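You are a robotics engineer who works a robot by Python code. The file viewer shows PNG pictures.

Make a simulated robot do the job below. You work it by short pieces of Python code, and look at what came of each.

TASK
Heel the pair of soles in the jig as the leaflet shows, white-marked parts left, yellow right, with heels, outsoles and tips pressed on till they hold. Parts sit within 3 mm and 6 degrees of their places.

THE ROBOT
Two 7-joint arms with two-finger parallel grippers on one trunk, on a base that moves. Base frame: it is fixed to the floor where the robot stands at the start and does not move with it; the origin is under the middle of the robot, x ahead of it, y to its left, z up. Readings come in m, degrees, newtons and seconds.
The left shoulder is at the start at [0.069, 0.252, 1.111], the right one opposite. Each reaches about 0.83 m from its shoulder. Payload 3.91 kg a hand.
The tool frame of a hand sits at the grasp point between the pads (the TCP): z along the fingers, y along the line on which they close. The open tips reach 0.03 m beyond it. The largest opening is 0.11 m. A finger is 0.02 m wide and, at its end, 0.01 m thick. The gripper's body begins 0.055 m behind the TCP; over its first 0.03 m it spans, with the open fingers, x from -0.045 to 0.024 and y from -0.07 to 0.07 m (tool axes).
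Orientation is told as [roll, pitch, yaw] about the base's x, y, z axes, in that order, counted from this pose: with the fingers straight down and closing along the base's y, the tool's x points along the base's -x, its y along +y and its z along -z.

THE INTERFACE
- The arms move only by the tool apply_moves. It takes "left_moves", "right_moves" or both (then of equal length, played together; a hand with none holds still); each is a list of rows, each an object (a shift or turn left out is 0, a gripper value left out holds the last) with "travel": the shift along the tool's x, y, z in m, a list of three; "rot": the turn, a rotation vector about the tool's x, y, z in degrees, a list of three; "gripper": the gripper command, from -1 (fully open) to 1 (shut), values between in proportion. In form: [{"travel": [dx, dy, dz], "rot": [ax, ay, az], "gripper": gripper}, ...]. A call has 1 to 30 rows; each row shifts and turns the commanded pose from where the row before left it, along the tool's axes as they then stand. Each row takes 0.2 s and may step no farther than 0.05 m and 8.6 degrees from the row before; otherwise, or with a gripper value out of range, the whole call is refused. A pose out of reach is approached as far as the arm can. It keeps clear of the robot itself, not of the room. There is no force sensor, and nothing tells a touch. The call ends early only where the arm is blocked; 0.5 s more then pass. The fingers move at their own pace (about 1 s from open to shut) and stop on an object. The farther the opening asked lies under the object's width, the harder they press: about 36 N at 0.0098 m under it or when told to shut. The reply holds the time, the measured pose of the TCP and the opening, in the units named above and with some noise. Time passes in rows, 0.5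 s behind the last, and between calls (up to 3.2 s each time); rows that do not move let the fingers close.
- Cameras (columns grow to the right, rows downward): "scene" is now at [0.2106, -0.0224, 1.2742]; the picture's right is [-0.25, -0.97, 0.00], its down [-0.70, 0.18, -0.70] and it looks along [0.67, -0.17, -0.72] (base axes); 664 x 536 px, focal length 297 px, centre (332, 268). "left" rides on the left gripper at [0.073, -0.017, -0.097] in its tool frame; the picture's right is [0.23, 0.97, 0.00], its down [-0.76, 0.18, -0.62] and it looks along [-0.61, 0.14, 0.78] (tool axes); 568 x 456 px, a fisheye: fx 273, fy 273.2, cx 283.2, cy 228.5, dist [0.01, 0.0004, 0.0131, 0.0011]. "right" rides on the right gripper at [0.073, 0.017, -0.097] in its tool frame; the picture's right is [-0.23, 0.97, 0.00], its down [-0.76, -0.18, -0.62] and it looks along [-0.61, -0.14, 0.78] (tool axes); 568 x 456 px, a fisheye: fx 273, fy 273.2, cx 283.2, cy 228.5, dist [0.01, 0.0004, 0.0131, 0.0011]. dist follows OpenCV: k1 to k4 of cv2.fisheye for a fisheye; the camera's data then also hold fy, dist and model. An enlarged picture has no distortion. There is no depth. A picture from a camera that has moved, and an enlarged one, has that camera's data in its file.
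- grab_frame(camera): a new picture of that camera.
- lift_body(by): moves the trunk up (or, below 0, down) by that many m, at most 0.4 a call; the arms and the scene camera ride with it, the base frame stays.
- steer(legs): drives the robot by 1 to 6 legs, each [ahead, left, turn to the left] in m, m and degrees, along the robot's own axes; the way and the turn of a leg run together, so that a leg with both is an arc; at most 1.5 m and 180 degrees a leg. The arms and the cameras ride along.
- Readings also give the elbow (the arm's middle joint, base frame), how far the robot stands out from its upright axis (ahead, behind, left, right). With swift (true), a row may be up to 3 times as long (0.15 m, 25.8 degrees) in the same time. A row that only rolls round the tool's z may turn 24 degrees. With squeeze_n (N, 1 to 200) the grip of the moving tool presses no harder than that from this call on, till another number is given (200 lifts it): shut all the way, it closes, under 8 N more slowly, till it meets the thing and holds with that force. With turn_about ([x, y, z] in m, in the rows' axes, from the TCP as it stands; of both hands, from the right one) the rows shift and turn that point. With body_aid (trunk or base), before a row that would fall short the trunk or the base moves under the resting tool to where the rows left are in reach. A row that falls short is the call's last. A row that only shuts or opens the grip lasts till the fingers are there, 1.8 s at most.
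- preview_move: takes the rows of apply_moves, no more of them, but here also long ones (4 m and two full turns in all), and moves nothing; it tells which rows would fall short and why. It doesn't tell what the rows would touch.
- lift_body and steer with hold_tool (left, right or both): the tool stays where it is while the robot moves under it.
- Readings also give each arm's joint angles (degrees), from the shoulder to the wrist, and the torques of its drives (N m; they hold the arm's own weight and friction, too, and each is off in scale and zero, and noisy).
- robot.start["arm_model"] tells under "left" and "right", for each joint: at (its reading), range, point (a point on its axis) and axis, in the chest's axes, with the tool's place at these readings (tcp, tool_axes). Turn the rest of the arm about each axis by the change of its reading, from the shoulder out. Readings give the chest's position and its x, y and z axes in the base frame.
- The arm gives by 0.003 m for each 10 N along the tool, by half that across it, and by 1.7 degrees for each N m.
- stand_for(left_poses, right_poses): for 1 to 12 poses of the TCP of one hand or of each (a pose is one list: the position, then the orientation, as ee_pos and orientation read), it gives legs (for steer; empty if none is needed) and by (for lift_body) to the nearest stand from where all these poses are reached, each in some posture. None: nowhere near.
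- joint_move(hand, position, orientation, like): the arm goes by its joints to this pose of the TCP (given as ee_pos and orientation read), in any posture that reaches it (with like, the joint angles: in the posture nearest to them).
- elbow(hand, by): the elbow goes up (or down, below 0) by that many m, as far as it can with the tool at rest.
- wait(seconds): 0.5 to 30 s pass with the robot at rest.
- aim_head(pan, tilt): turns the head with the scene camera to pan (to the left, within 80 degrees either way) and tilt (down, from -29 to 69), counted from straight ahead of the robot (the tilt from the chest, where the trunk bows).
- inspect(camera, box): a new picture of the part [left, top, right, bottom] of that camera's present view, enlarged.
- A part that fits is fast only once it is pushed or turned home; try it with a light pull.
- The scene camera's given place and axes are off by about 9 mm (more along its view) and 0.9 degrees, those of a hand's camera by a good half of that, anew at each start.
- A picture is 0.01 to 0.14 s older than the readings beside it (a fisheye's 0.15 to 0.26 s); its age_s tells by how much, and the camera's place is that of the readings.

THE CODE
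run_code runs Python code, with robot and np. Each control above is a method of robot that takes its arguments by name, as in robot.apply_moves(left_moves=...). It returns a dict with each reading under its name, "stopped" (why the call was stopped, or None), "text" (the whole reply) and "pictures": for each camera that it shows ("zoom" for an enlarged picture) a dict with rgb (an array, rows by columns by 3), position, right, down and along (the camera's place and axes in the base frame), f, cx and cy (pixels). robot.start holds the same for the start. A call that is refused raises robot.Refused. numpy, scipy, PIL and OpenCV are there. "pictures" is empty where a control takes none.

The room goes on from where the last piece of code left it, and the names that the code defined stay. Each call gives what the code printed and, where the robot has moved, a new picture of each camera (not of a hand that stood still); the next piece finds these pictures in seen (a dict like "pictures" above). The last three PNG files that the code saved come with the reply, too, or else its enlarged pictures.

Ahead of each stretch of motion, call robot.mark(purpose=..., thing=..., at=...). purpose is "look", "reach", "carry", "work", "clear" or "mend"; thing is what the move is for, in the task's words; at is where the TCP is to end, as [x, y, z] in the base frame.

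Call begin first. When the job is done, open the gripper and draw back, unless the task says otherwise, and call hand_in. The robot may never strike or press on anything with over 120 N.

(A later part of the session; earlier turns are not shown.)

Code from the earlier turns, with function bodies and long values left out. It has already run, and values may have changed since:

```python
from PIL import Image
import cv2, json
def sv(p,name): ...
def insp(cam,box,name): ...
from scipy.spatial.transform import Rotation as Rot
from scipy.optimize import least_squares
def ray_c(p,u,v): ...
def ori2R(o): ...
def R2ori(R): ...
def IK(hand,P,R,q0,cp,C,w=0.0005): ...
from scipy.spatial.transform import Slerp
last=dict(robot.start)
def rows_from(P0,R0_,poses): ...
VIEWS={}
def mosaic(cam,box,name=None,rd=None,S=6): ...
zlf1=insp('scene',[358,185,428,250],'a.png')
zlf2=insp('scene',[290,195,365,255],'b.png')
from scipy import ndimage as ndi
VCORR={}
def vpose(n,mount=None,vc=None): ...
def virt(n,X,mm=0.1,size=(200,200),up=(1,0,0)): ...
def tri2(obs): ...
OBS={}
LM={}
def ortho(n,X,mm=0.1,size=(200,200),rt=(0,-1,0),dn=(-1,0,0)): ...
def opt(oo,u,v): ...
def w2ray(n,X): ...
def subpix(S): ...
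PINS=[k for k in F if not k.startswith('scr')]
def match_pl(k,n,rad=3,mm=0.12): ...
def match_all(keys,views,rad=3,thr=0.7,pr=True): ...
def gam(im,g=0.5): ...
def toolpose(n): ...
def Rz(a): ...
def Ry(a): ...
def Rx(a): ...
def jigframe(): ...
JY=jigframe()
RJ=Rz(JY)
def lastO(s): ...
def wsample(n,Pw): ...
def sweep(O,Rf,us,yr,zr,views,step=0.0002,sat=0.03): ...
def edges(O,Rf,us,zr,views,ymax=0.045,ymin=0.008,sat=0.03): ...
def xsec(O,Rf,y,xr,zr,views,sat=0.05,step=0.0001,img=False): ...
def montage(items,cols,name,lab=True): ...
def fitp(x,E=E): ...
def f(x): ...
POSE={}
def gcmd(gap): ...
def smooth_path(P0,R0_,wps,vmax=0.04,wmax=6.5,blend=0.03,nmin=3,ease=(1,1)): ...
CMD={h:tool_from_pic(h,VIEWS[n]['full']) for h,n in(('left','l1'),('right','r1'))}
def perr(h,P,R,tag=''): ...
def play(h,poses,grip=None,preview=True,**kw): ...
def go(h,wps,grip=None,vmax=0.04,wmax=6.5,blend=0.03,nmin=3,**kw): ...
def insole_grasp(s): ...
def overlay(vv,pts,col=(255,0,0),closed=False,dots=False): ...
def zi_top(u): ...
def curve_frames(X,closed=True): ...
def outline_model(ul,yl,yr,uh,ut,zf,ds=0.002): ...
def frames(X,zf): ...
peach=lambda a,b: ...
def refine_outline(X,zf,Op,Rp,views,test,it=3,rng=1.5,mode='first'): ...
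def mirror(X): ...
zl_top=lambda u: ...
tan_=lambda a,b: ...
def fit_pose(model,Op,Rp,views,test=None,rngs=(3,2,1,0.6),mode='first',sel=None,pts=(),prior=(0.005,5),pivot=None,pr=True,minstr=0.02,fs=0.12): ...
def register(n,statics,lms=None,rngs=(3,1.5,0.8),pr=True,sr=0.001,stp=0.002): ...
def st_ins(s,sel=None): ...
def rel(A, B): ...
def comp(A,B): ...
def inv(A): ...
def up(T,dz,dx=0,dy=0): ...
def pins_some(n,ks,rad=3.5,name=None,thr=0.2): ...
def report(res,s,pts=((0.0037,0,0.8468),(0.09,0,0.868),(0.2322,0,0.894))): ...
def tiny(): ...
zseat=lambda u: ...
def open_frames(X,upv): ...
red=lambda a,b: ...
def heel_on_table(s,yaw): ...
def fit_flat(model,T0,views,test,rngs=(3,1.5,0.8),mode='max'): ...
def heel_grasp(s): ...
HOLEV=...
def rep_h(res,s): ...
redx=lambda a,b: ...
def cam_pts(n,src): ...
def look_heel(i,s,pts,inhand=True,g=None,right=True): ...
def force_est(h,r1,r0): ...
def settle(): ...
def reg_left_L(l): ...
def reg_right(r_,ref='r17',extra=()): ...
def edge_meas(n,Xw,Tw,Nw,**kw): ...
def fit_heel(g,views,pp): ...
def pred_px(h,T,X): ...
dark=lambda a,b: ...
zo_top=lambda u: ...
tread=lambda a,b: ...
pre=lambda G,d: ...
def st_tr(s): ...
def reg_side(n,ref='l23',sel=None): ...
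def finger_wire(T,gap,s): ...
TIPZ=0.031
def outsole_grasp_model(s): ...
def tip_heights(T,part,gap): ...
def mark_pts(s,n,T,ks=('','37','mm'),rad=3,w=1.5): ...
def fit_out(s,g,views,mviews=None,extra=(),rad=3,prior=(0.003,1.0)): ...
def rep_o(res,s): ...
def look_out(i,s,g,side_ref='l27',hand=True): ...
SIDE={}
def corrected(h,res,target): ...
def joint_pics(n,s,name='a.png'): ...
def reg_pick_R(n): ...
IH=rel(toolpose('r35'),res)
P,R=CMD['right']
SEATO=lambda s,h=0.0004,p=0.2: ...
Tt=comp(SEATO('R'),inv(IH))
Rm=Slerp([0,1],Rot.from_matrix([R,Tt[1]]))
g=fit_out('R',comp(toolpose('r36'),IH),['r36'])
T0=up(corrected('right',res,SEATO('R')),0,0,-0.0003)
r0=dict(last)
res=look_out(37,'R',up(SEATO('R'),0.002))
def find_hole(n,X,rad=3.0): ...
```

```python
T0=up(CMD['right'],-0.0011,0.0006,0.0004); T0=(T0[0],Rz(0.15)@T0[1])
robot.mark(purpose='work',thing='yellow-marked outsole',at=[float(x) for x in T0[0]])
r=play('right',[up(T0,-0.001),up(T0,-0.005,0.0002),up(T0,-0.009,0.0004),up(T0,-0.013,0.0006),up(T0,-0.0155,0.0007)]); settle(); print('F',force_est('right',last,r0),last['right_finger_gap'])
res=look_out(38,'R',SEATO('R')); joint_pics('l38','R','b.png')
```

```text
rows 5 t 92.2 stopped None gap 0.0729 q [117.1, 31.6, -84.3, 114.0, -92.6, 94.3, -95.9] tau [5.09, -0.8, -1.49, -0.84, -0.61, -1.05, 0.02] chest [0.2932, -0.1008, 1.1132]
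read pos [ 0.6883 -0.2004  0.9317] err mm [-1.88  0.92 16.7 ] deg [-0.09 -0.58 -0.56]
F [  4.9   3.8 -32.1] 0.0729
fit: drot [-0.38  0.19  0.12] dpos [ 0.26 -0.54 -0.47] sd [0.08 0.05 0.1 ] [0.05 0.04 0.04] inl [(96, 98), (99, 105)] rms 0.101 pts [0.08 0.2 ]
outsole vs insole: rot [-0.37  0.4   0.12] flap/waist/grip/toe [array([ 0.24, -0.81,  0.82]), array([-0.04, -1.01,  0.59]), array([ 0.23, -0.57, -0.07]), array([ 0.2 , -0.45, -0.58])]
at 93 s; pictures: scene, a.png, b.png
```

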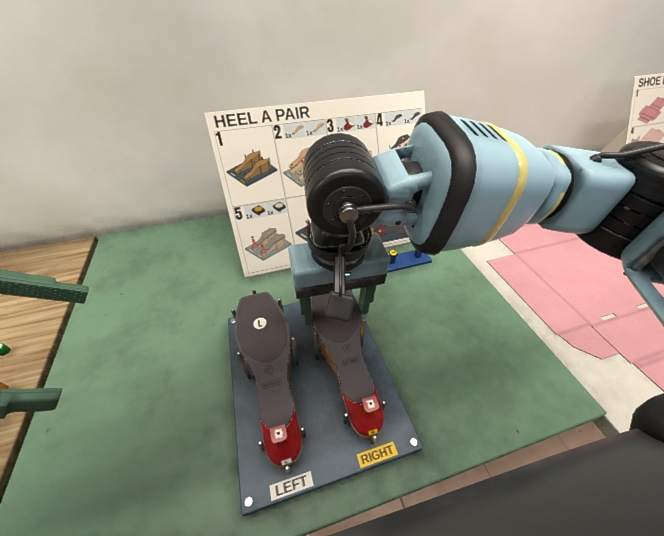

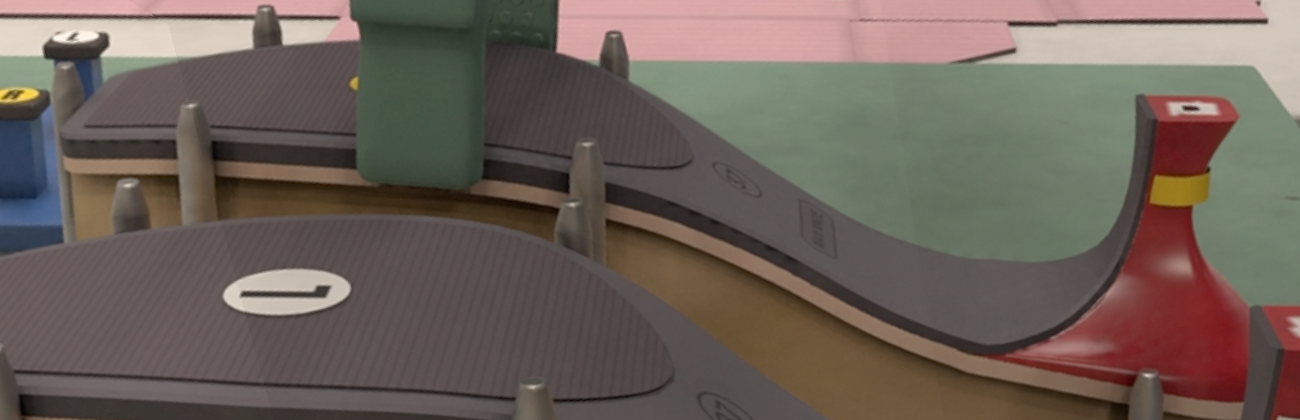

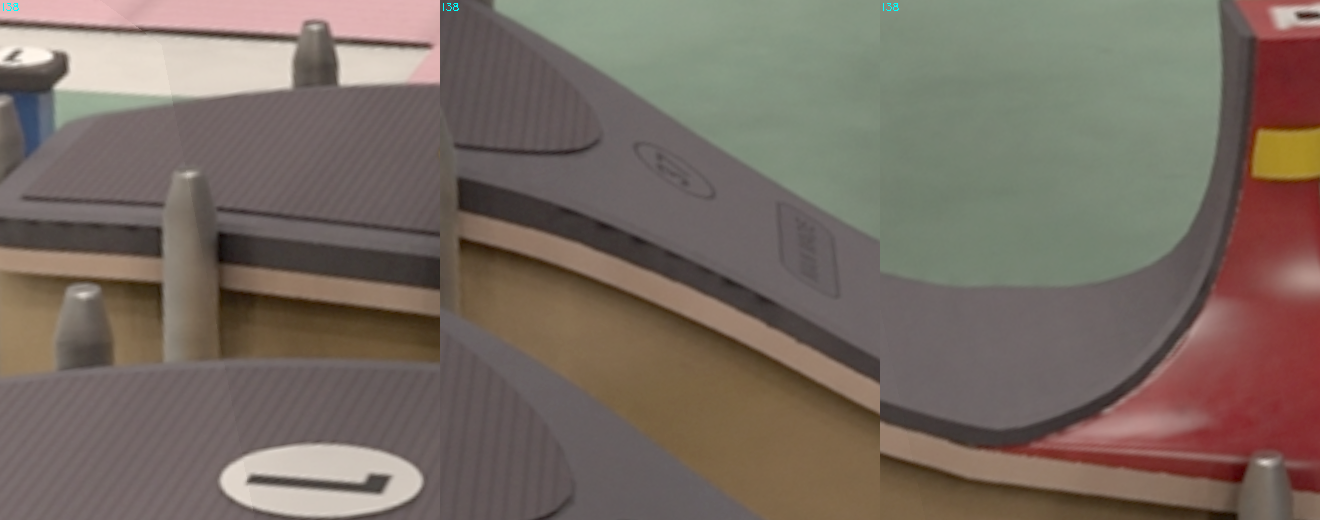

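```python
r=play('right',[up(T0,-0.008,0.0004),up(T0,-0.002),up(T0,0.0025)]); settle(); print('F',force_est('right',last,r0),last['right_finger_gap'])
res=look_out(39,'R',up(SEATO('R'),0.003))
```

```text
rows 3 t 93.7 stopped None gap 0.0728 q [117.3, 31.5, -83.9, 113.7, -91.6, 94.7, -96.0] tau [18.92, -1.04, 8.77, -0.82, -0.67, -0.23, -0.07] chest [0.2939, -0.0992, 1.1128]
read pos [ 0.6897 -0.2009  0.934 ] err mm [0.22 0.44 1.  ] deg [ 0.13  0.21 -0.55]
F [3.  1.1 3.3] 0.0728
fit: drot [-0.23  0.55  0.15] dpos [ 0.73 -0.22 -1.13] sd [0.08 0.05 0.11] [0.05 0.04 0.04] inl [(94, 99), (105, 111)] rms 0.098 pts [0.11 0.22]
outsole vs insole: rot [-0.2   0.76  0.15] flap/waist/grip/toe [array([ 0.72, -0.58,  3.96]), array([ 0.19, -0.64,  3.51]), array([ 0.7 , -0.26,  2.28]), array([ 0.64, -0.08,  1.31])]
at 94 s; pictures: scene, a.png
```

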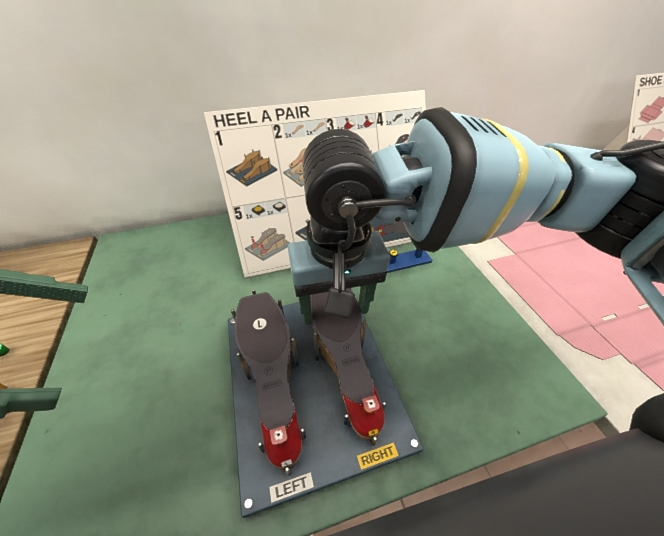

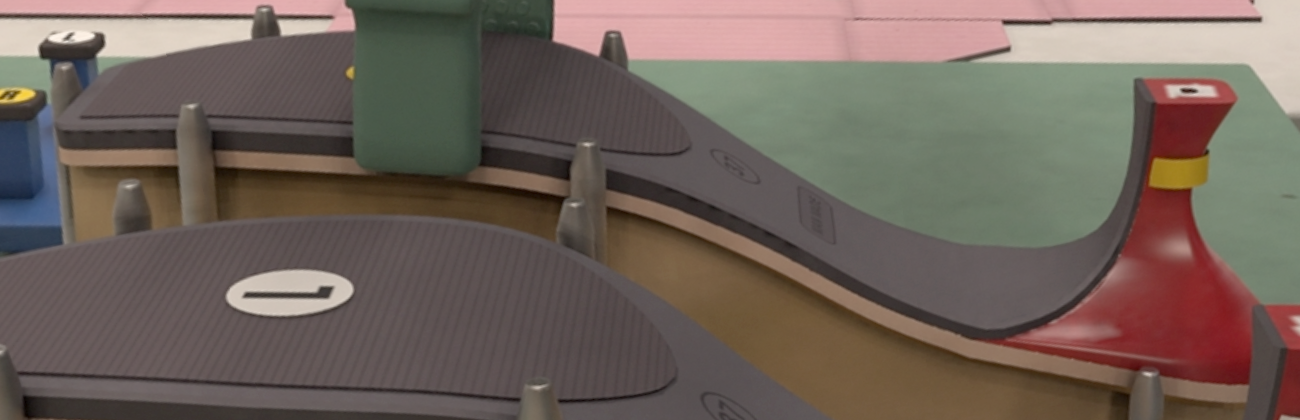

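```python
its=[]
for n in('r7','r1','s1','s0'):
    for k in('tR','tL'):
        its.append((gam(ortho(n,LM[k],0.1,(320,320),rt=-RJ[:,1],dn=-RJ[:,0])['rgb'],0.6),n+k))
montage(its,4,'a.png')
its=[(gam(virt('l33',LM[k]-[0,0,0.006],0.1,(400,320),up=(0,0,1))['rgb'],0.6),k) for k in('tR','tL')]
its+=[(gam(virt('s0',LM[k]-[0,0,0.006],0.1,(400,320),up=(0,0,1))['rgb'],0.6),k) for k in('tR',)]
montage(its,3,'b.png')
a=insp('scene',[228,198,292,226],'t.png')
c1=cv2.resize(zlf1['rgb'][160:260,150:270],None,fx=4,fy=4,interpolation=cv2.INTER_CUBIC); c2=cv2.resize(zlf1['rgb'][345:445,165:285],None,fx=4,fy=4,interpolation=cv2.INTER_CUBIC)
c3=cv2.resize(zlf2['rgb'][225:325,110:230],None,fx=4,fy=4,interpolation=cv2.INTER_CUBIC)
montage([(gam(c1,0.7),'L'),(gam(c2,0.7),'R'),(gam(c3,0.7),'iso'),(gam(a['rgb'][100:500,160:640],0.7),'5')],2,'c.png')
import os; os.remove('t.png')
```

```text
at 94 s; pictures: a.png, b.png, c.png
```

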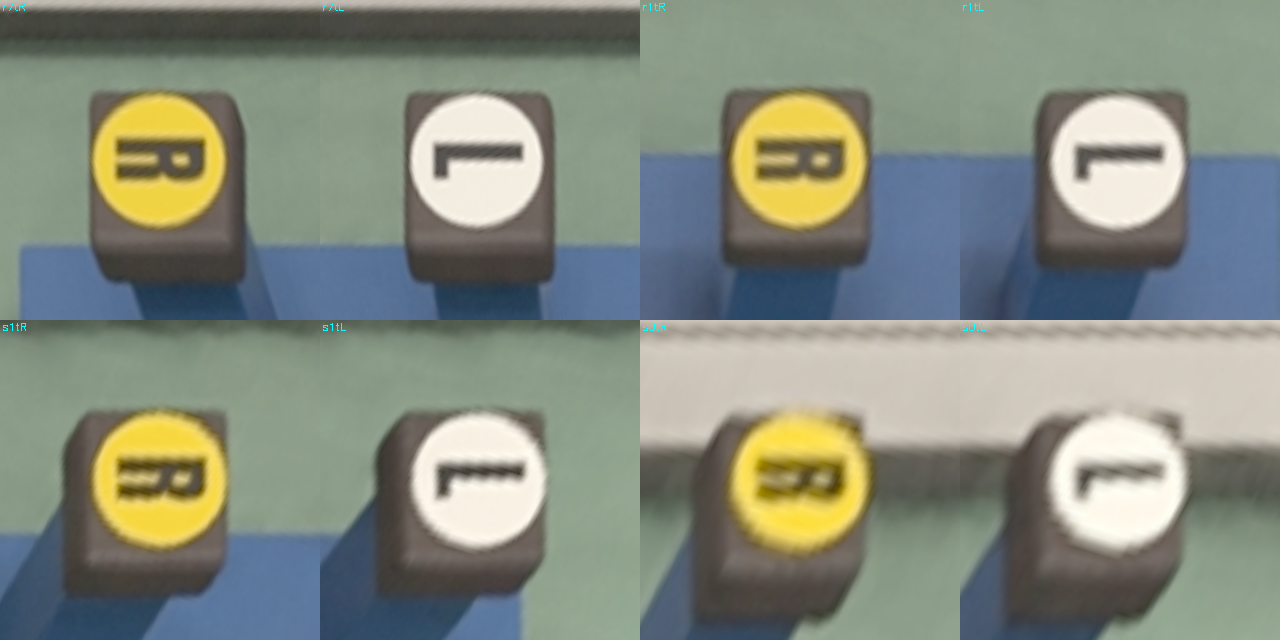

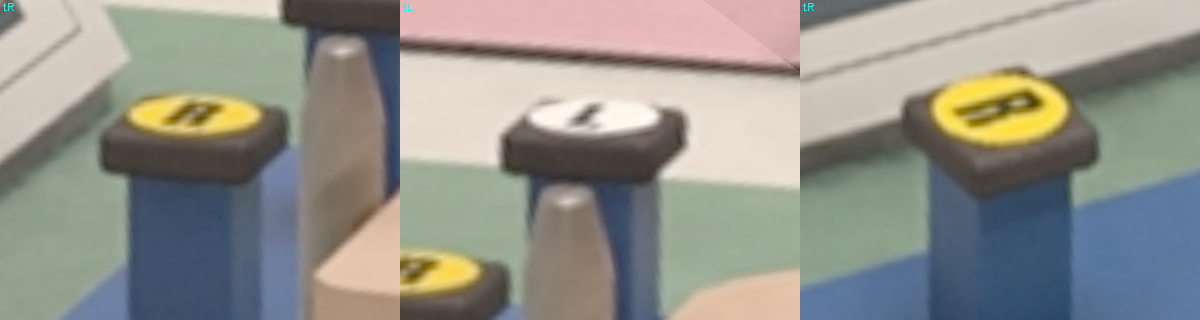

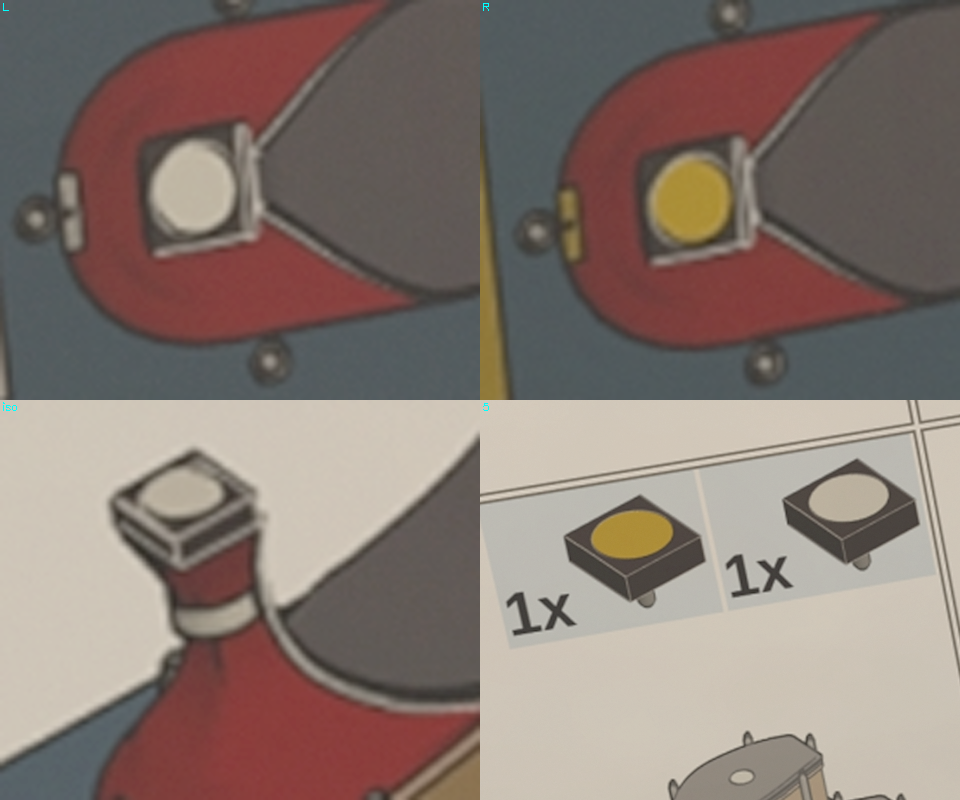

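```python
def support_pts(n,c,dirs,rng=(4,14),dark_thr=None):
    """extent of the dark-or-label blob in a virtual view, as support distances (mm)"""
    vv=virt(n,c,0.05,(640,640),up=(0,0,1)); im=ndi.gaussian_filter(vv['rgb'].astype(float),(1,1,0)); return vv,im
TIPFIT={}
its=[]
for k in('tR','tL'):
    data=[]
    for n in('r7','r23','r1','s1','s0','l1','l33','s23'):
        c=LM[k]-[0,0,0.0025]; vv,im=support_pts(n,c,None); o,R=vpose(n); A=R@vv['Rv']
        # outline by rays from the centre: last dark-brown sample, then half-way crossing
        for th in np.radians(np.arange(0,360,6)):
            rr=np.arange(3,14,0.05); u=320+np.cos(th)*rr/0.05; v=320+np.sin(th)*rr/0.05
            p=np.c_[[ndi.map_coordinates(im[...,j],[v,u],order=1) for j in range(3)]].T
            br=(p.sum(1)<260)&(p[:,0]>p[:,2])&(p[:,0]>=p[:,1])
            if br.sum()<10: continue
            j=np.where(br)[0][-1]
            if j+25>=len(rr) or j<12: continue
            a=p[j-10];b=p[j+20]
            if np.linalg.norm(b-a)<35 or b[2]>b[0]*1.3: continue
            t=((p[j-10:j+21]-a)@(b-a))/((b-a)@(b-a)); i=np.argmax(t>0.42); rad=rr[j-10+i]
            data.append((n,A[:,0],A[:,1],np.cos(th)*rad,np.sin(th)*rad))
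    ang=np.radians(np.arange(0,360,2.0)); D2=np.c_[np.cos(ang),np.sin(ang)]
    def f(x):
        a,b,h,rd,dx,dy,dz,yaw=x; Rb=RJ@Rz(yaw); out=[]
        for n,e1,e2,px,py in data:
            W=D2[:,:1]*e1+D2[:,1:]*e2; Wl=W@Rb
            sup=np.abs(Wl)@[a/2-rd,b/2-rd,h/2-rd]+rd+W@(RJ@[dx,dy,dz])
            out.append(np.max(D2@[px,py]-sup))
        return np.r_[out,(rd-1)*0.3]
    s=least_squares(f,[15,15,4.5,1,0,0,0,0],loss='cauchy',f_scale=0.15); TIPFIT[k]=s.x
    print(k,'x,y,h,round,dx,dy,dz,yaw',s.x.round(2),'n',len(data),'mad',np.median(np.abs(s.fun)).round(3))
```

```text
tR x,y,h,round,dx,dy,dz,yaw [15.57 14.75  4.5   1.09 -0.02  0.11 -0.18  0.45] n 219 mad 0.096
tL x,y,h,round,dx,dy,dz,yaw [15.9  14.92  4.8   1.47 -0.24  0.36  0.02  0.31] n 214 mad 0.101
at 94 s; pictures: none, as the robot has not moved
```

```python
print('leaflet',tri2([('s1',ray_c(VIEWS['s1']['full'],424,94)),('s0',ray_c(VIEWS['s0']['full'],415,63))]),tri2([('s1',ray_c(VIEWS['s1']['full'],429,238)),('s0',ray_c(VIEWS['s0']['full'],421,180))]))
cp=np.array(last['chest position']);C=np.array(last['chest axes']).T
q=np.array(last['right_joint angles'])
for p in [[0.841,-0.423,0.878,0,0,2],[0.7,-0.25,0.97,0,0,47],[0.553,-0.097,0.95,0,0,92],[0.553,-0.097,0.925,0,0,92],[0.557,-0.207,0.95,0,0,92],[0.557,-0.207,0.925,0,0,92]]:
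    q,e=IK('right',p[:3],ori2R(p[3:]),q,cp,C); print(p,q.round(),round(e,3))
P,R=CMD['right']
for tgt in([0.553,-0.097],[0.557,-0.207]):
    seq=[(P+[0,0,0.04],R),([0.841,-0.423,0.92],ori2R([0,0,2])),([0.841,-0.423,0.878],ori2R([0,0,2])),([0.841,-0.423,0.92],ori2R([0,0,2])),(tgt+[0.97],ori2R([0,0,92])),(tgt+[0.915],ori2R([0,0,92]))]
    print(robot.preview_move(right_moves=rows_from(P,R,seq))['text'])
    seq=[(P+[0,0,0.04],R),([0.841,-0.423,0.92],ori2R([0,0,-88])),([0.841,-0.423,0.878],ori2R([0,0,-88])),([0.841,-0.423,0.92],ori2R([0,0,-88])),(tgt+[0.97],ori2R([0,0,2])),(tgt+[0.915],ori2R([0,0,2]))]
    print(robot.preview_move(right_moves=rows_from(P,R,seq))['text'])
tiny()
```

```text
leaflet (array([ 1.0418, -0.4788,  1.0798]), [0.33, 0.33]) (array([ 0.8965, -0.483 ,  0.8204]), [1.08, 1.08])
[0.841, -0.423, 0.878, 0, 0, 2] [ 113.   45.  -86.   78.  -94.   89. -149.] 0.0
[0.7, -0.25, 0.97, 0, 0, 47] [ 122.   39.  -82.  113.  -85.   98. -152.] 0.0
[0.553, -0.097, 0.95, 0, 0, 92] [ 120.   12.  -84.  124.  -86.   95. -159.] 0.0
[0.553, -0.097, 0.925, 0, 0, 92] [ 118.   12.  -87.  125.  -89.   93. -159.] 0.0
[0.557, -0.207, 0.95, 0, 0, 92] [ 120.   34.  -82.  138.  -84.   95. -167.] 0.0
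[0.557, -0.207, 0.925, 0, 0, 92] [ 117.   34.  -85.  138.  -89.   94. -167.] 0.0
every row is in reach
every row is in reach
every row is in reach
every row is in reach
at 94 s; pictures: scene
```

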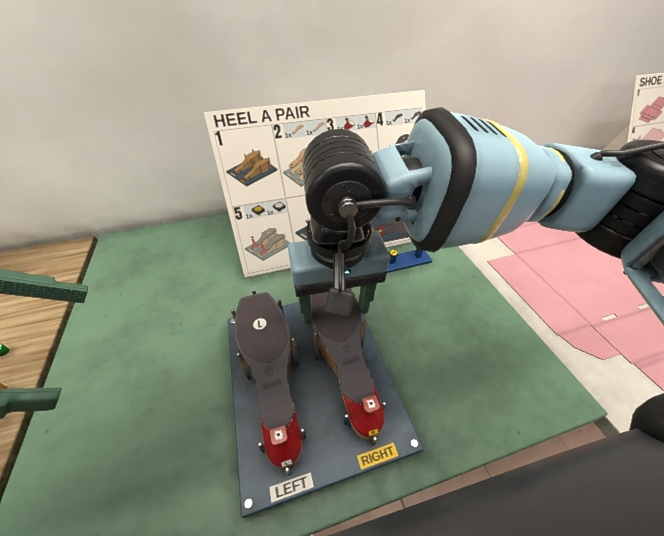

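```python
ic=insp('scene',[246,203,290,226],'t.png'); im=ic['rgb'].astype(float); print(im.shape)
g=ndi.gaussian_filter(im,(1,1,0)); darkm=g.sum(2)<290
lab,N=ndi.label(darkm); out=ic['rgb'].copy()
for i in range(1,N+1):
    m=lab==i; fm=ndi.binary_fill_holes(m); hole=fm&~m
    if hole.sum()>1500:
        l2,n2=ndi.label(hole); j=np.argmax(np.bincount(l2.ravel())[1:])+1; h=l2==j
        yy,xx=np.nonzero(h); cov=np.cov(np.c_[xx,yy].T); c=np.array([xx.mean(),yy.mean()]); w,v=np.linalg.eigh(cov); A=v@np.diag(2*np.sqrt(w))@v.T
        print('disc',c,2*np.sqrt(w))
        M=np.c_[A/100,c-A@[2.2,2.2]]
        ICON=cv2.warpAffine(ic['rgb'],M,(440,440),flags=cv2.INTER_CUBIC|cv2.WARP_INVERSE_MAP)
        out=np.hstack([out[:440] if out.shape[0]>=440 else np.pad(out,((0,440-out.shape[0]),(0,0),(0,0))),ICON]) if out.shape[1]<1400 else out
os.remove('t.png'); Image.fromarray(gam(out[:,out.shape[1]-880:],0.6)).save('a.png')
```

```text
(536, 664, 3)
disc [497.0617 128.063 ] [33.7292 57.8283]
at 94 s; pictures: a.png
```

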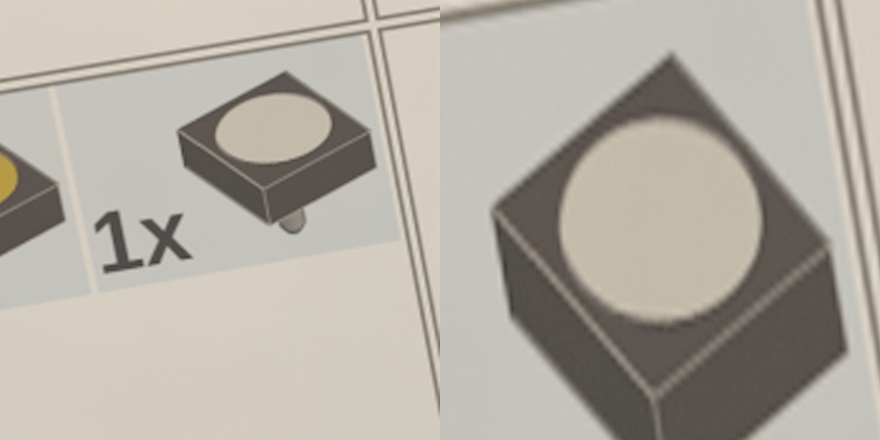

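```python
T1=corrected('right',res,up(SEATO('R',0.0001,0.3),0,0,-0.0007)); print(T1[0]-CMD['right'][0])
r=play('right',[up(T1,0.0008),up(T1,-0.0008)])
robot.mark(purpose='clear',thing='yellow-marked outsole',at=[float(x) for x in T1[0]+[0,0,0.04]])
r=play('right',[CMD['right']],grip=gcmd(0.086))
TIPC={s:LM['t'+s]-[0,0,0.0003] for s in 'LR'}   # centre of the top face
def tip_grasp(s,h=0.0008):
    return TIPC[s]+[0,0,-0.0046+h+TIPZ],ori2R([0,0,JY+0.3-90])
G=tip_grasp('L'); print(G[0])
robot.mark(purpose='reach',thing='white-marked tip',at=[float(x) for x in G[0]])
P,R=CMD['right']; Rm=Slerp([0,1],Rot.from_matrix([R,G[1]]))
ps=smooth_path(P,R,[(P+[0,0,0.04],R),(np.r_[G[0][0]-0.015,G[0][1]+0.012,0.945],Rm(0.96).as_matrix()),pre(G,0.015)],vmax=0.042,wmax=8.2,blend=0.025)
r=play('right',ps,grip={5:gcmd(0.034)}); settle(); tiny()
```

```text
[-0.0009 -0.0006 -0.0022]
rows 2 t 94.8 stopped None gap 0.0728 q [117.1, 31.9, -84.0, 114.4, -92.4, 94.3, -95.8] tau [17.59, -1.02, 7.34, -0.14, -0.31, -0.2, 0.03] chest [0.2939, -0.0992, 1.113]
read pos [ 0.6902 -0.2005  0.9317] err mm [1.66 1.44 1.7 ] deg [ 0.19  0.05 -0.39]
rows 1 t 95.4 stopped None gap 0.0857 q [117.0, 31.9, -84.1, 114.4, -92.5, 94.2, -95.8] tau [16.88, -0.1, 8.25, 0.08, -0.15, -0.1, -0.02] chest [0.2941, -0.0991, 1.1129]
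read pos [ 0.6893 -0.2007  0.9304] err mm [0.76 1.24 0.4 ] deg [ 0.09  0.05 -0.39]
[ 0.8413 -0.4231  0.8767]
rows 16 t 99.1 stopped None gap 0.0337 q [112.4, 44.9, -84.1, 78.0, -94.7, 90.5, -58.9] tau [20.24, 0.71, 7.59, 0.43, -0.1, -0.07, 0.07] chest [0.2947, -0.1007, 1.1193]
read pos [ 0.841  -0.4234  0.8935] err mm [-0.34 -0.31  1.76] deg [-0.01  0.3  -0.38]
at 100 s; pictures: scene, right
```

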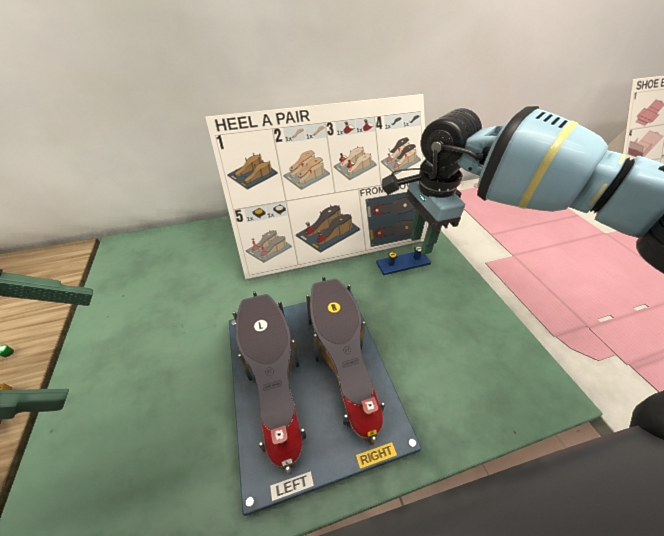

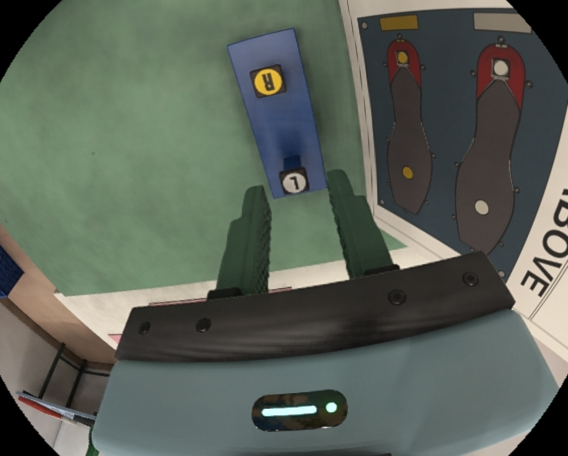

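```python
mosaic('right',[220,20,540,230],'r40'); mosaic('scene',[365,195,475,283],'s40'); VIEWS['s40']['tiles']+=mosaic('scene',[225,270,425,515])['tiles']; mosaic('left',[150,10,395,175],'l40')
pins_some('s40',PINS,rad=2); match_all(['labL','labR','tR','tL'],['s40'],pr=False); register('s40',[])
perr('right',*toolpose('r40'),'pic')
def disc_fit(n,X,Rf=None,rad=0.0067):
    """centre and radius of the tip's round mark on the plane through X"""
    Rf=RJ if Rf is None else Rf; X=np.array(X,float)
    for it,rg in enumerate((0.004,0.0015,0.0008)):
        th=np.radians(np.arange(0,360,5.)); D=np.c_[np.cos(th),np.sin(th),0*th]@Rf.T; rr=np.arange(rad-rg,rad+rg,0.00003)
        im=wsample(n,X+D[:,None]*rr[None,:,None]).astype(float)[...,0]; g=-ndi.gaussian_filter1d(im,3,axis=1,order=1)
        if it==0:
            oo=ortho(n,X,0.1,(300,300),rt=-Rf[:,1],dn=-Rf[:,0]); r_=oo['rgb'].astype(float); m=(r_[...,0]>r_[...,2]*0.95)&(r_[...,0]>r_[...,1])&(r_[...,0]>0.6*np.percentile(r_[100:200,100:200,0],90))
            lab,N=ndi.label(m); j=np.argmax(np.bincount(lab[80:220,80:220].ravel())[1:])+1; m=ndi.binary_fill_holes(lab==j); yy,xx=np.nonzero(m); X=opt(oo,xx.mean(),yy.mean()); continue
        j=g.argmax(1); r_=rr[j]; w=g.max(1)>0.3*np.median(g.max(1))
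        s=least_squares(lambda x:(np.hypot(r_*np.cos(th)-x[0],r_*np.sin(th)-x[1])-x[2])[w]*1000,[0,0,rad],loss='cauchy',f_scale=0.08,x_scale=0.001)
        X=X+Rf@[s.x[0],s.x[1],0]; rad=s.x[2]
    return X,rad
for k in('tR','tL'):
    ob=[]
    for n in('r7','r23','r1','s1','s0','s23'):
        X,rad=disc_fit(n,LM[k]); ob.append((n,w2ray(n,X)))
    X,e=tri2(ob); LM['d'+k]=X; print(k,X,e,rad,(X-LM[k])*1000)
for it in range(3):
    for k in('tR','tL'):
        X,rad=disc_fit('r40',LM['d'+k]); OBS['d'+k,'r40']=w2ray('r40',X); print(k,round(rad*2000,2),end=' ')
    register('r40',[],sr=0.0007,stp=0.004)
perr('right',*toolpose('r40'),'true')
its=[(gam(ortho('r40',LM['d'+k]-[0,0,0.001],0.05,(440,440),rt=-RJ[:,1],dn=-RJ[:,0])['rgb'],0.55),k) for k in('tR','tL')]
montage(its,2,'a.png')
z=insp('right',[465,35,535,105],'b.png')
```

```text
reg s40 [ 0.009  0.005 -0.008] [ 0.58 -0.5  -0.44] sd [0.17 0.2  0.17] inl [] rms None lm {'Lheel': 0.05, 'Rheel': 0.06, 'Lh_l': 0.02, 'Lh_r': 0.03, 'Rh_l': 0.05, 'Rh_r': 0.04, 'Lm_l': 0.06, 'Lm_r': 0.04, 'Rm_l': 0.05, 'Rm_r': 0.03, 'Lf_l': 0.04, 'Lf_r': 0.01, 'Rf_l': 0.04, 'Rf_r': 0.09, 'Ltoe': 0.02, 'Rtoe': 0.06, 'labL': 0.04, 'labR': 0.06, 'tR': 0.07, 'tL': 0.11}
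pic pos [ 0.8394 -0.4236  0.8926] err mm [-1.94 -0.56  0.91] deg [-0.06  0.26 -0.4 ]
tR [ 0.839  -0.3623  0.8509] [0.82, 0.82, 0.61, 0.61, 3.42, 0.66] 0.00657965571076381 [0.0209 0.4834 0.9149]
tL [ 0.8413 -0.4222  0.8509] [0.98, 0.97, 0.89, 0.74, 4.26, 0.78] 0.006587781543328152 [-0.0087  0.903   1.02  ]
tR 13.24 tL 13.21 reg r40 [ 0. -0.  0.] [ 3.15  0.41 -2.32] sd [0.11 0.18 0.47] inl [] rms None lm {'dtR': 0.0, 'dtL': 0.01}
tR 13.02 tL 13.0 reg r40 [ 0. -0.  0.] [ 3.15  0.41 -2.31] sd [0.11 0.18 0.47] inl [] rms None lm {'dtR': 0.01, 'dtL': 0.01}
tR 13.02 tL 13.0 reg r40 [ 0. -0.  0.] [ 3.15  0.41 -2.31] sd [0.11 0.18 0.47] inl [] rms None lm {'dtR': 0.0, 'dtL': 0.01}
true pos [ 0.8425 -0.4232  0.8903] err mm [ 1.21 -0.15 -1.41] deg [-0.06  0.26 -0.4 ]
at 100 s; pictures: a.png, b.png
```

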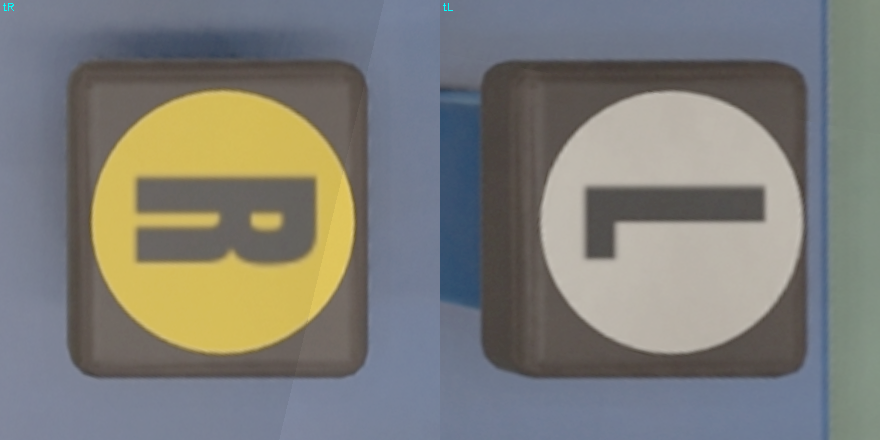

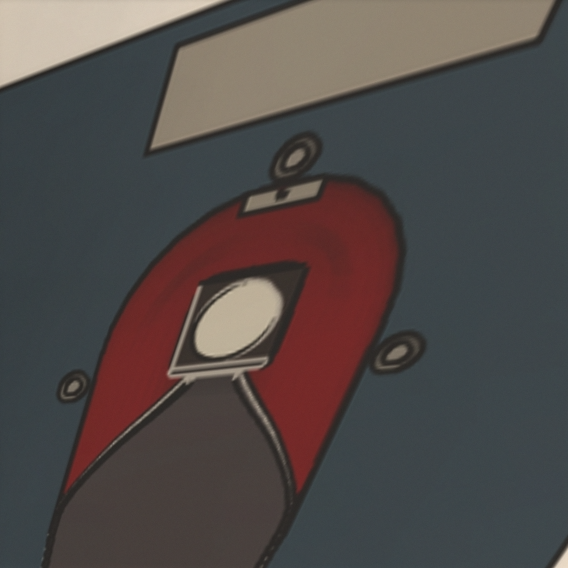

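```python
for k in('tR','tL'):
    ob=[]
    for n in('r7','r23','r1','s1','s23','l1'):
        X,rad=disc_fit(n,LM[k]); ob.append((n,w2ray(n,X)))
    X,e=tri2(ob); LM['d'+k]=X; print(k,X,e,(X-LM[k])*1000)
for it in range(2):
    for k in('tR','tL'):
        X,rad=disc_fit('r40',LM['d'+k]); OBS['d'+k,'r40']=w2ray('r40',X); print(k,round(rad*2000,2),end=' ')
    register('r40',[],sr=0.0007,stp=0.004)
perr('right',*toolpose('r40'),'true')
a=np.array([1.0418,-0.4788,1.0798]);b=np.array([0.8965,-0.483,0.8204]); upl=a-b; hl=-RJ[:,1]; upl-=hl*(upl@hl); upl/=np.linalg.norm(upl); nl=np.cross(hl,upl)
o,R=vpose('r40'); d=R@ray_c(z,237,318); X=o+d*((b-o)@nl)/(d@nl)
oo=ortho('r40',X,0.05,(800,700),rt=hl,dn=-upl); sv({'rgb':gam(oo['rgb'],0.6)},'a.png')
T=toolpose('r40'); its=[]
for s in(1,-1):
    W=finger_wire(T,0.034,s)+T[1][:,2]*0.001; vv=virt('s40',W[1:3].mean(0)+[0,0,0.003],0.1,(400,330),up=(0,0,1)); vv['rgb']=gam(vv['rgb'],0.6); its.append((overlay(vv,W,(255,0,0)),f'{s}'))
montage(its,2,'b.png')
```

```text
tR [ 0.839  -0.3626  0.85  ] [0.02, 0.01, 0.01, 0.05, 0.01, 0.07] [-0.0351  0.1395  0.0277]
tL [ 0.8411 -0.4227  0.85  ] [0.01, 0.03, 0.1, 0.08, 0.04, 0.09] [-0.1968  0.3458  0.1301]
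tR 13.1 tL 13.08 reg r40 [-0.    -0.    -0.001] [ 3.06  0.13 -2.71] sd [0.15 0.19 0.48] inl [] rms None lm {'dtR': 0.06, 'dtL': 0.07}
tR 13.07 tL 13.04 reg r40 [-0.    -0.    -0.001] [ 3.07  0.13 -2.72] sd [0.15 0.19 0.49] inl [] rms None lm {'dtR': 0.06, 'dtL': 0.07}
true pos [ 0.8425 -0.4235  0.8899] err mm [ 1.13 -0.43 -1.81] deg [-0.06  0.26 -0.4 ]
at 100 s; pictures: a.png, b.png
```

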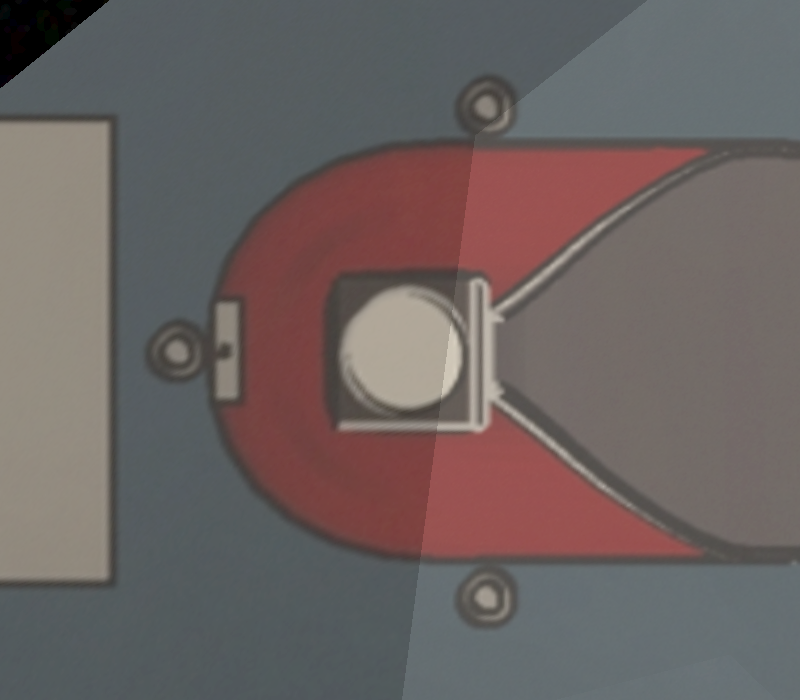

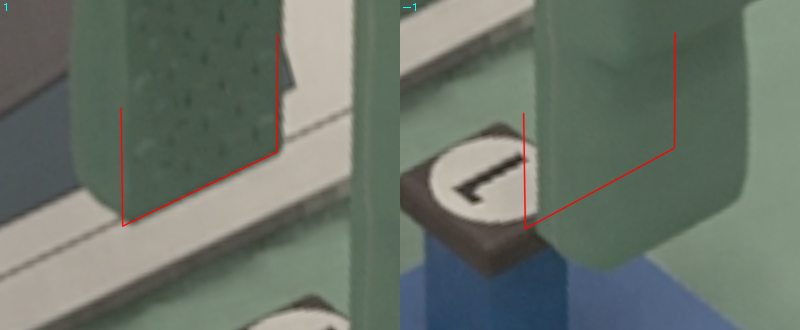

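```python
TIPC={s:LM['dt'+s]-[0,0,0.0003] for s in 'LR'}
def tip_grasp(s,h=0.0006): return TIPC[s]+[0,0,-0.0046+h+TIPZ],ori2R([0,0,JY-90])
G=tip_grasp('L'); CMD['right']=toolpose('r40')
r=go('right',[G],vmax=0.008); settle()
def reg_tips(n,ref,ks=('tR','tL')):
    VCORR[n]=VCORR[ref].copy()
    for it in range(2):
        for k in ks:
            X,rad=disc_fit(n,LM['d'+k]); OBS['d'+k,n]=w2ray(n,X)
        register(n,[],sr=0.0007,stp=0.004,pr=it==1)
    print('dia',round(rad*2000,2)); perr('right',*toolpose(n),'true')
mosaic('right',[225,40,330,240],'r41'); reg_tips('r41','r40')
T=toolpose('r41'); print('tip centre in tool',T[1].T@(TIPC['L']-T[0])*1000,'fingertips above the bottom',(T[0][2]-TIPZ-TIPC['L'][2]+0.0046)*1000); tiny()
```

```text
rows 4 t 100.6 stopped None gap 0.0337 q [111.1, 45.1, -84.4, 78.8, -95.7, 88.8, -58.4] tau [19.38, 1.15, 7.73, 0.42, -0.14, -0.11, 0.0] chest [0.2948, -0.1007, 1.1193]
read pos [ 0.8392 -0.4234  0.8794] err mm [-1.94 -0.66  2.73] deg [-0.2  -0.11 -0.18]
reg r41 [ 0.    -0.    -0.001] [ 2.86  0.52 -3.04] sd [0.12 0.19 0.44] inl [] rms None lm {'dtR': 0.04, 'dtL': 0.04}
dia 13.05
true pos [ 0.841  -0.4223  0.8766] err mm [-0.09  0.48 -0.1 ] deg [-0.27 -0.16 -0.12]
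tip centre in tool [-0.3531  0.007  26.8983] fingertips above the bottom 0.4962386055477677
at 101 s; pictures: scene, right
```

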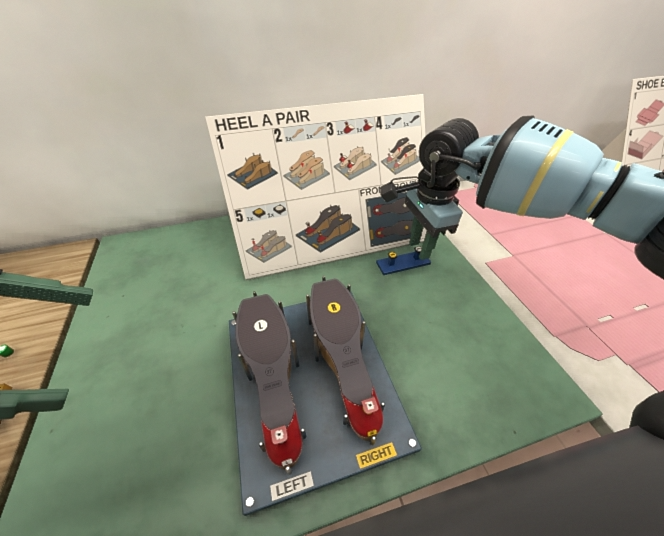

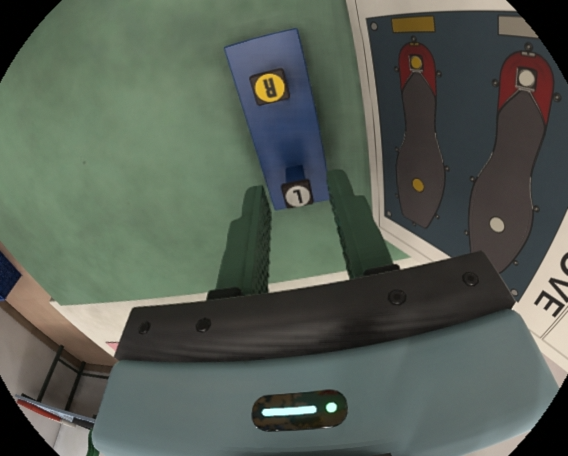

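```python
HOLEW={}
for s in 'LR':
    X=POSE['i'+s][0]+POSE['i'+s][1]@HOLEV; p,info=find_hole('s40',X); HOLEW[s]=p; print(s,p,((p-X)@RJ*1000).round(2),np.round(info,2))
r=play('right',[CMD['right']],grip=1.0)
CMD['right']=toolpose('r41'); P,R=CMD['right']
IHT=rel(CMD['right'],(TIPC['L'],Rz(JY-90)))     # tip frame: x along the sole when assembled, origin in its top face
TH=0.0046
def tip_seat(s): return (HOLEW[s]+[0,0,TH],RJ)
Tt=comp(tip_seat('L'),inv(IHT)); print(Tt[0],R2ori(Tt[1]))
robot.mark(purpose='carry',thing='white-marked tip',at=[float(x) for x in Tt[0]])
Rm=Slerp([0,1],Rot.from_matrix([R,Tt[1]]))
ps=[(P+[0,0,0.003],R),(P+[0,0,0.009],R),(P+[0,0,0.019],R)]
ps+=smooth_path(*ps[-1],[(P+[-0.003,0,0.05],R),(P+[-0.04,0.04,0.105],Rm(0.2).as_matrix()),up(Tt,0.055,0.008,-0.008),up(Tt,0.016)],vmax=0.042,wmax=8.2,blend=0.025,ease=(1,1))[1:]
r=play('right',ps); settle(); tiny()
```

```text
L [ 0.5534 -0.0974  0.899 ] [ 0.02 -0.13  0.  ] [9.58 3.65 3.1 ]
R [ 0.5574 -0.2073  0.8987] [ 0.05 -0.79  0.  ] [9.4  3.65 3.05]
rows 1 t 101.9 stopped None gap 0.0148 q [111.1, 45.1, -84.4, 78.8, -95.7, 88.8, -58.4] tau [19.32, 0.64, 7.6, 0.17, 0.0, -0.01, -0.01] chest [0.2947, -0.1007, 1.1193]
read pos [ 0.8392 -0.4235  0.8797] err mm [-1.94 -0.76  3.03] deg [-0.2  -0.11 -0.28]
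[ 0.553  -0.0975  0.9305] [ 0.1516 -0.2715  1.9652]
rows 18 t 106.0 stopped None gap 0.0148 q [118.6, 12.2, -83.5, 125.3, -87.2, 95.3, -68.9] tau [14.88, -1.25, 7.12, -0.56, -0.07, -0.03, 0.02] chest [0.2937, -0.0992, 1.1194]
read pos [ 0.551  -0.1     0.9522] err mm [-1.95 -2.48  5.74] deg [ 0.36 -0.22  0.34]
at 106 s; pictures: scene, right
```

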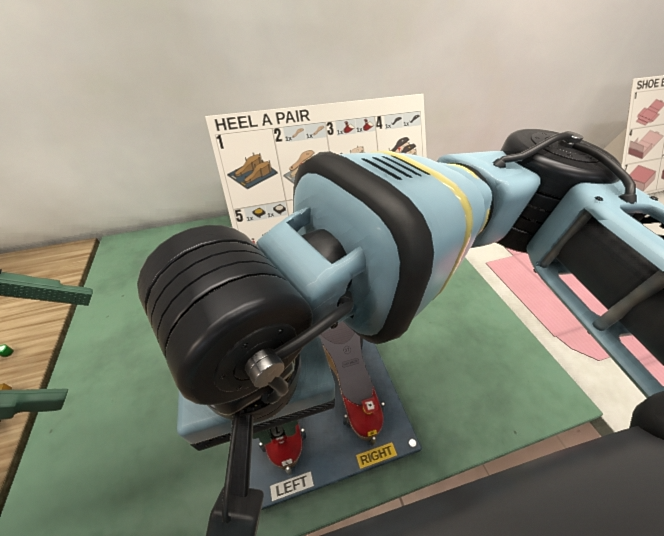

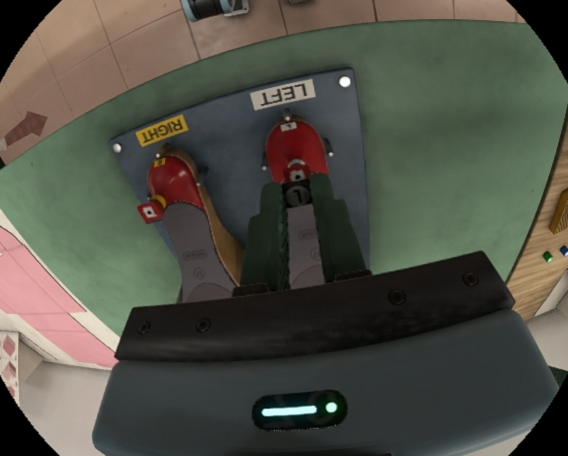

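```python
def side_view(ln,ref='l27'):
    mosaic('left',[150,10,395,175],ln); VCORR[ln]=VCORR[ref].copy(); match_all(['labL'],[ln],rad=6,pr=False)
    for k in SIDE:
        d,sc=match_pl(k,ln,4); OBS.pop((k,ln),None)
        if sc>0.7: OBS[k,ln]=d
    register(ln,[],sr=0.003,pr=False)
def tip_views(i,s):
    rn,ln,sn='r%d'%i,'l%d'%i,'s%d'%i
    mosaic('right',[125,70,345,235] if s=='L' else [240,70,480,235],rn); side_view(ln); mosaic('scene',[235,385,425,505],sn)
    match_all(['labL','labR'],[rn],rad=8,pr=False); register(rn,[],sr=0.001,pr=False)
    pins_some(rn,['Lheel','Lh_l','Lh_r','Rh_l','Rh_r','Rheel'],rad=1.2,thr=0.3); register(rn,[],sr=0.002)
    match_all(['labL','labR'],[sn],rad=4,pr=False); register(sn,[],pr=False); pins_some(sn,['Lheel','Lh_l','Lh_r','Rh_l','Rh_r','Rheel'],rad=1.2,thr=0.35); register(sn,[],pr=False)
    perr('right',*toolpose(rn),'true'); g=comp(toolpose(rn),IHT); print('predicted tip top - hole',((g[0]-HOLEW[s])@RJ*1000).round(2))
    c=(g[0]+HOLEW[s])/2; VV={}; its=[]
    for n,u_ in((ln,(0,0,1)),(rn,RJ[:,0]),(sn,RJ[:,0])):
        vv=virt(n,c,0.07,(440,620),up=u_); vv['rgb']=gam(vv['rgb'],0.55); VV[n]=vv
        its.append((overlay(vv,[HOLEW[s],g[0],g[0]-g[1][:,2]*0.0131],(0,255,255),dots=True),n))
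    montage(its,3,'a.png'); return g,VV
g,VV=tip_views(42,'L')
```

```text
reg r42 [-0.002 -0.001 -0.008] [ 0.6  -0.26 -1.21] sd [0.21 0.19 0.27] inl [] rms None lm {'labL': 0.06, 'labR': 0.12, 'Lheel': 0.35, 'Lh_l': 0.03, 'Lh_r': 0.07, 'Rh_l': 0.66, 'Rheel': 0.05}
true pos [ 0.551  -0.0989  0.9503] err mm [-1.91 -1.42  3.87] deg [ 0.24 -0.3   0.18]
predicted tip top - hole [-1.82 -1.24 24.47]
at 106 s; pictures: a.png
```

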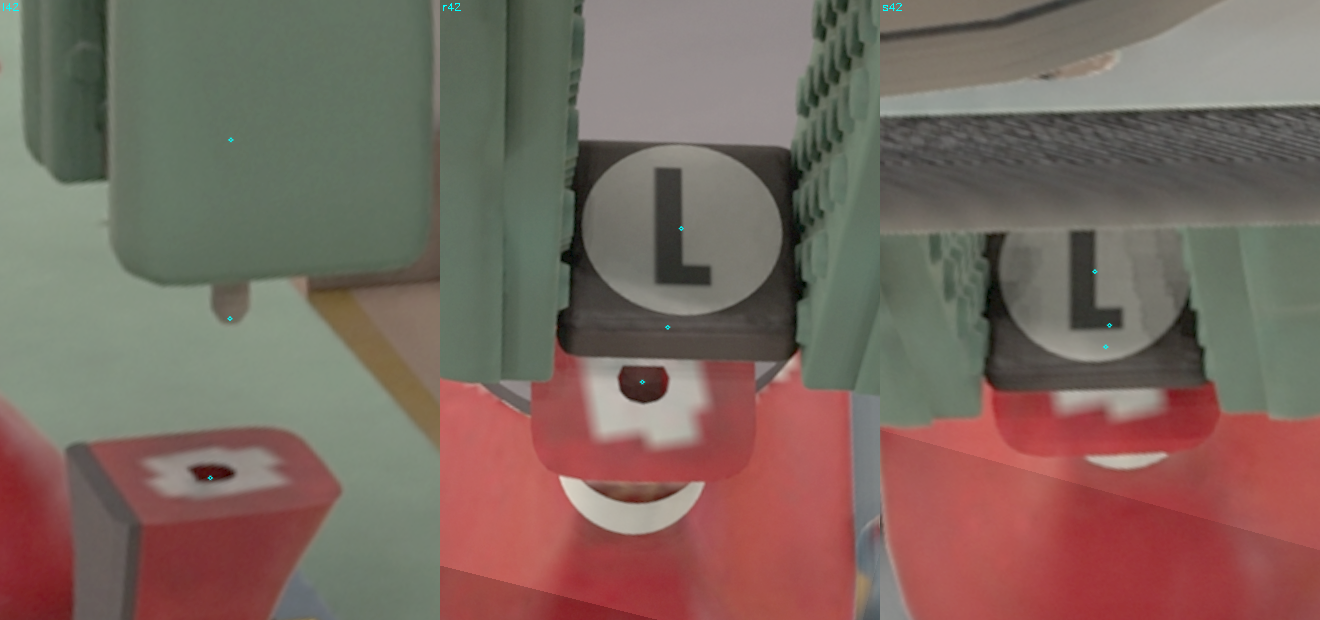

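```python
CMD['right']=toolpose('r42'); Tt=up(comp(tip_seat('L'),inv(IHT)),0,0.0001)
r=play('right',[up(Tt,0.018,-0.0004,-0.0003),up(Tt,0.014),up(Tt,0.0108)]); settle(); r0=dict(last)
g,VV=tip_views(43,'L')
```

```text
rows 3 t 107.3 stopped None gap 0.0148 q [117.6, 12.3, -84.5, 124.9, -88.4, 94.7, -68.9] tau [15.09, -0.22, 7.49, -0.07, -0.11, -0.14, 0.03] chest [0.2938, -0.0991, 1.1194]
read pos [ 0.5534 -0.0984  0.942 ] err mm [ 0.35 -0.88  0.74] deg [ 0.34  0.18 -0.26]
reg r43 [-0.008 -0.     0.008] [ 1.2  -0.01 -1.98] sd [0.21 0.19 0.27] inl [] rms None lm {'labL': 0.06, 'labR': 0.21, 'Lheel': 0.45, 'Lh_l': 0.1, 'Lh_r': 0.07, 'Rh_l': 0.72, 'Rh_r': 0.65, 'Rheel': 0.05}
true pos [ 0.5527 -0.0984  0.9411] err mm [-0.34 -0.92 -0.13] deg [ 0.41  0.23 -0.39]
predicted tip top - hole [-0.38 -0.71 15.27]
at 108 s; pictures: scene, right, a.png
```

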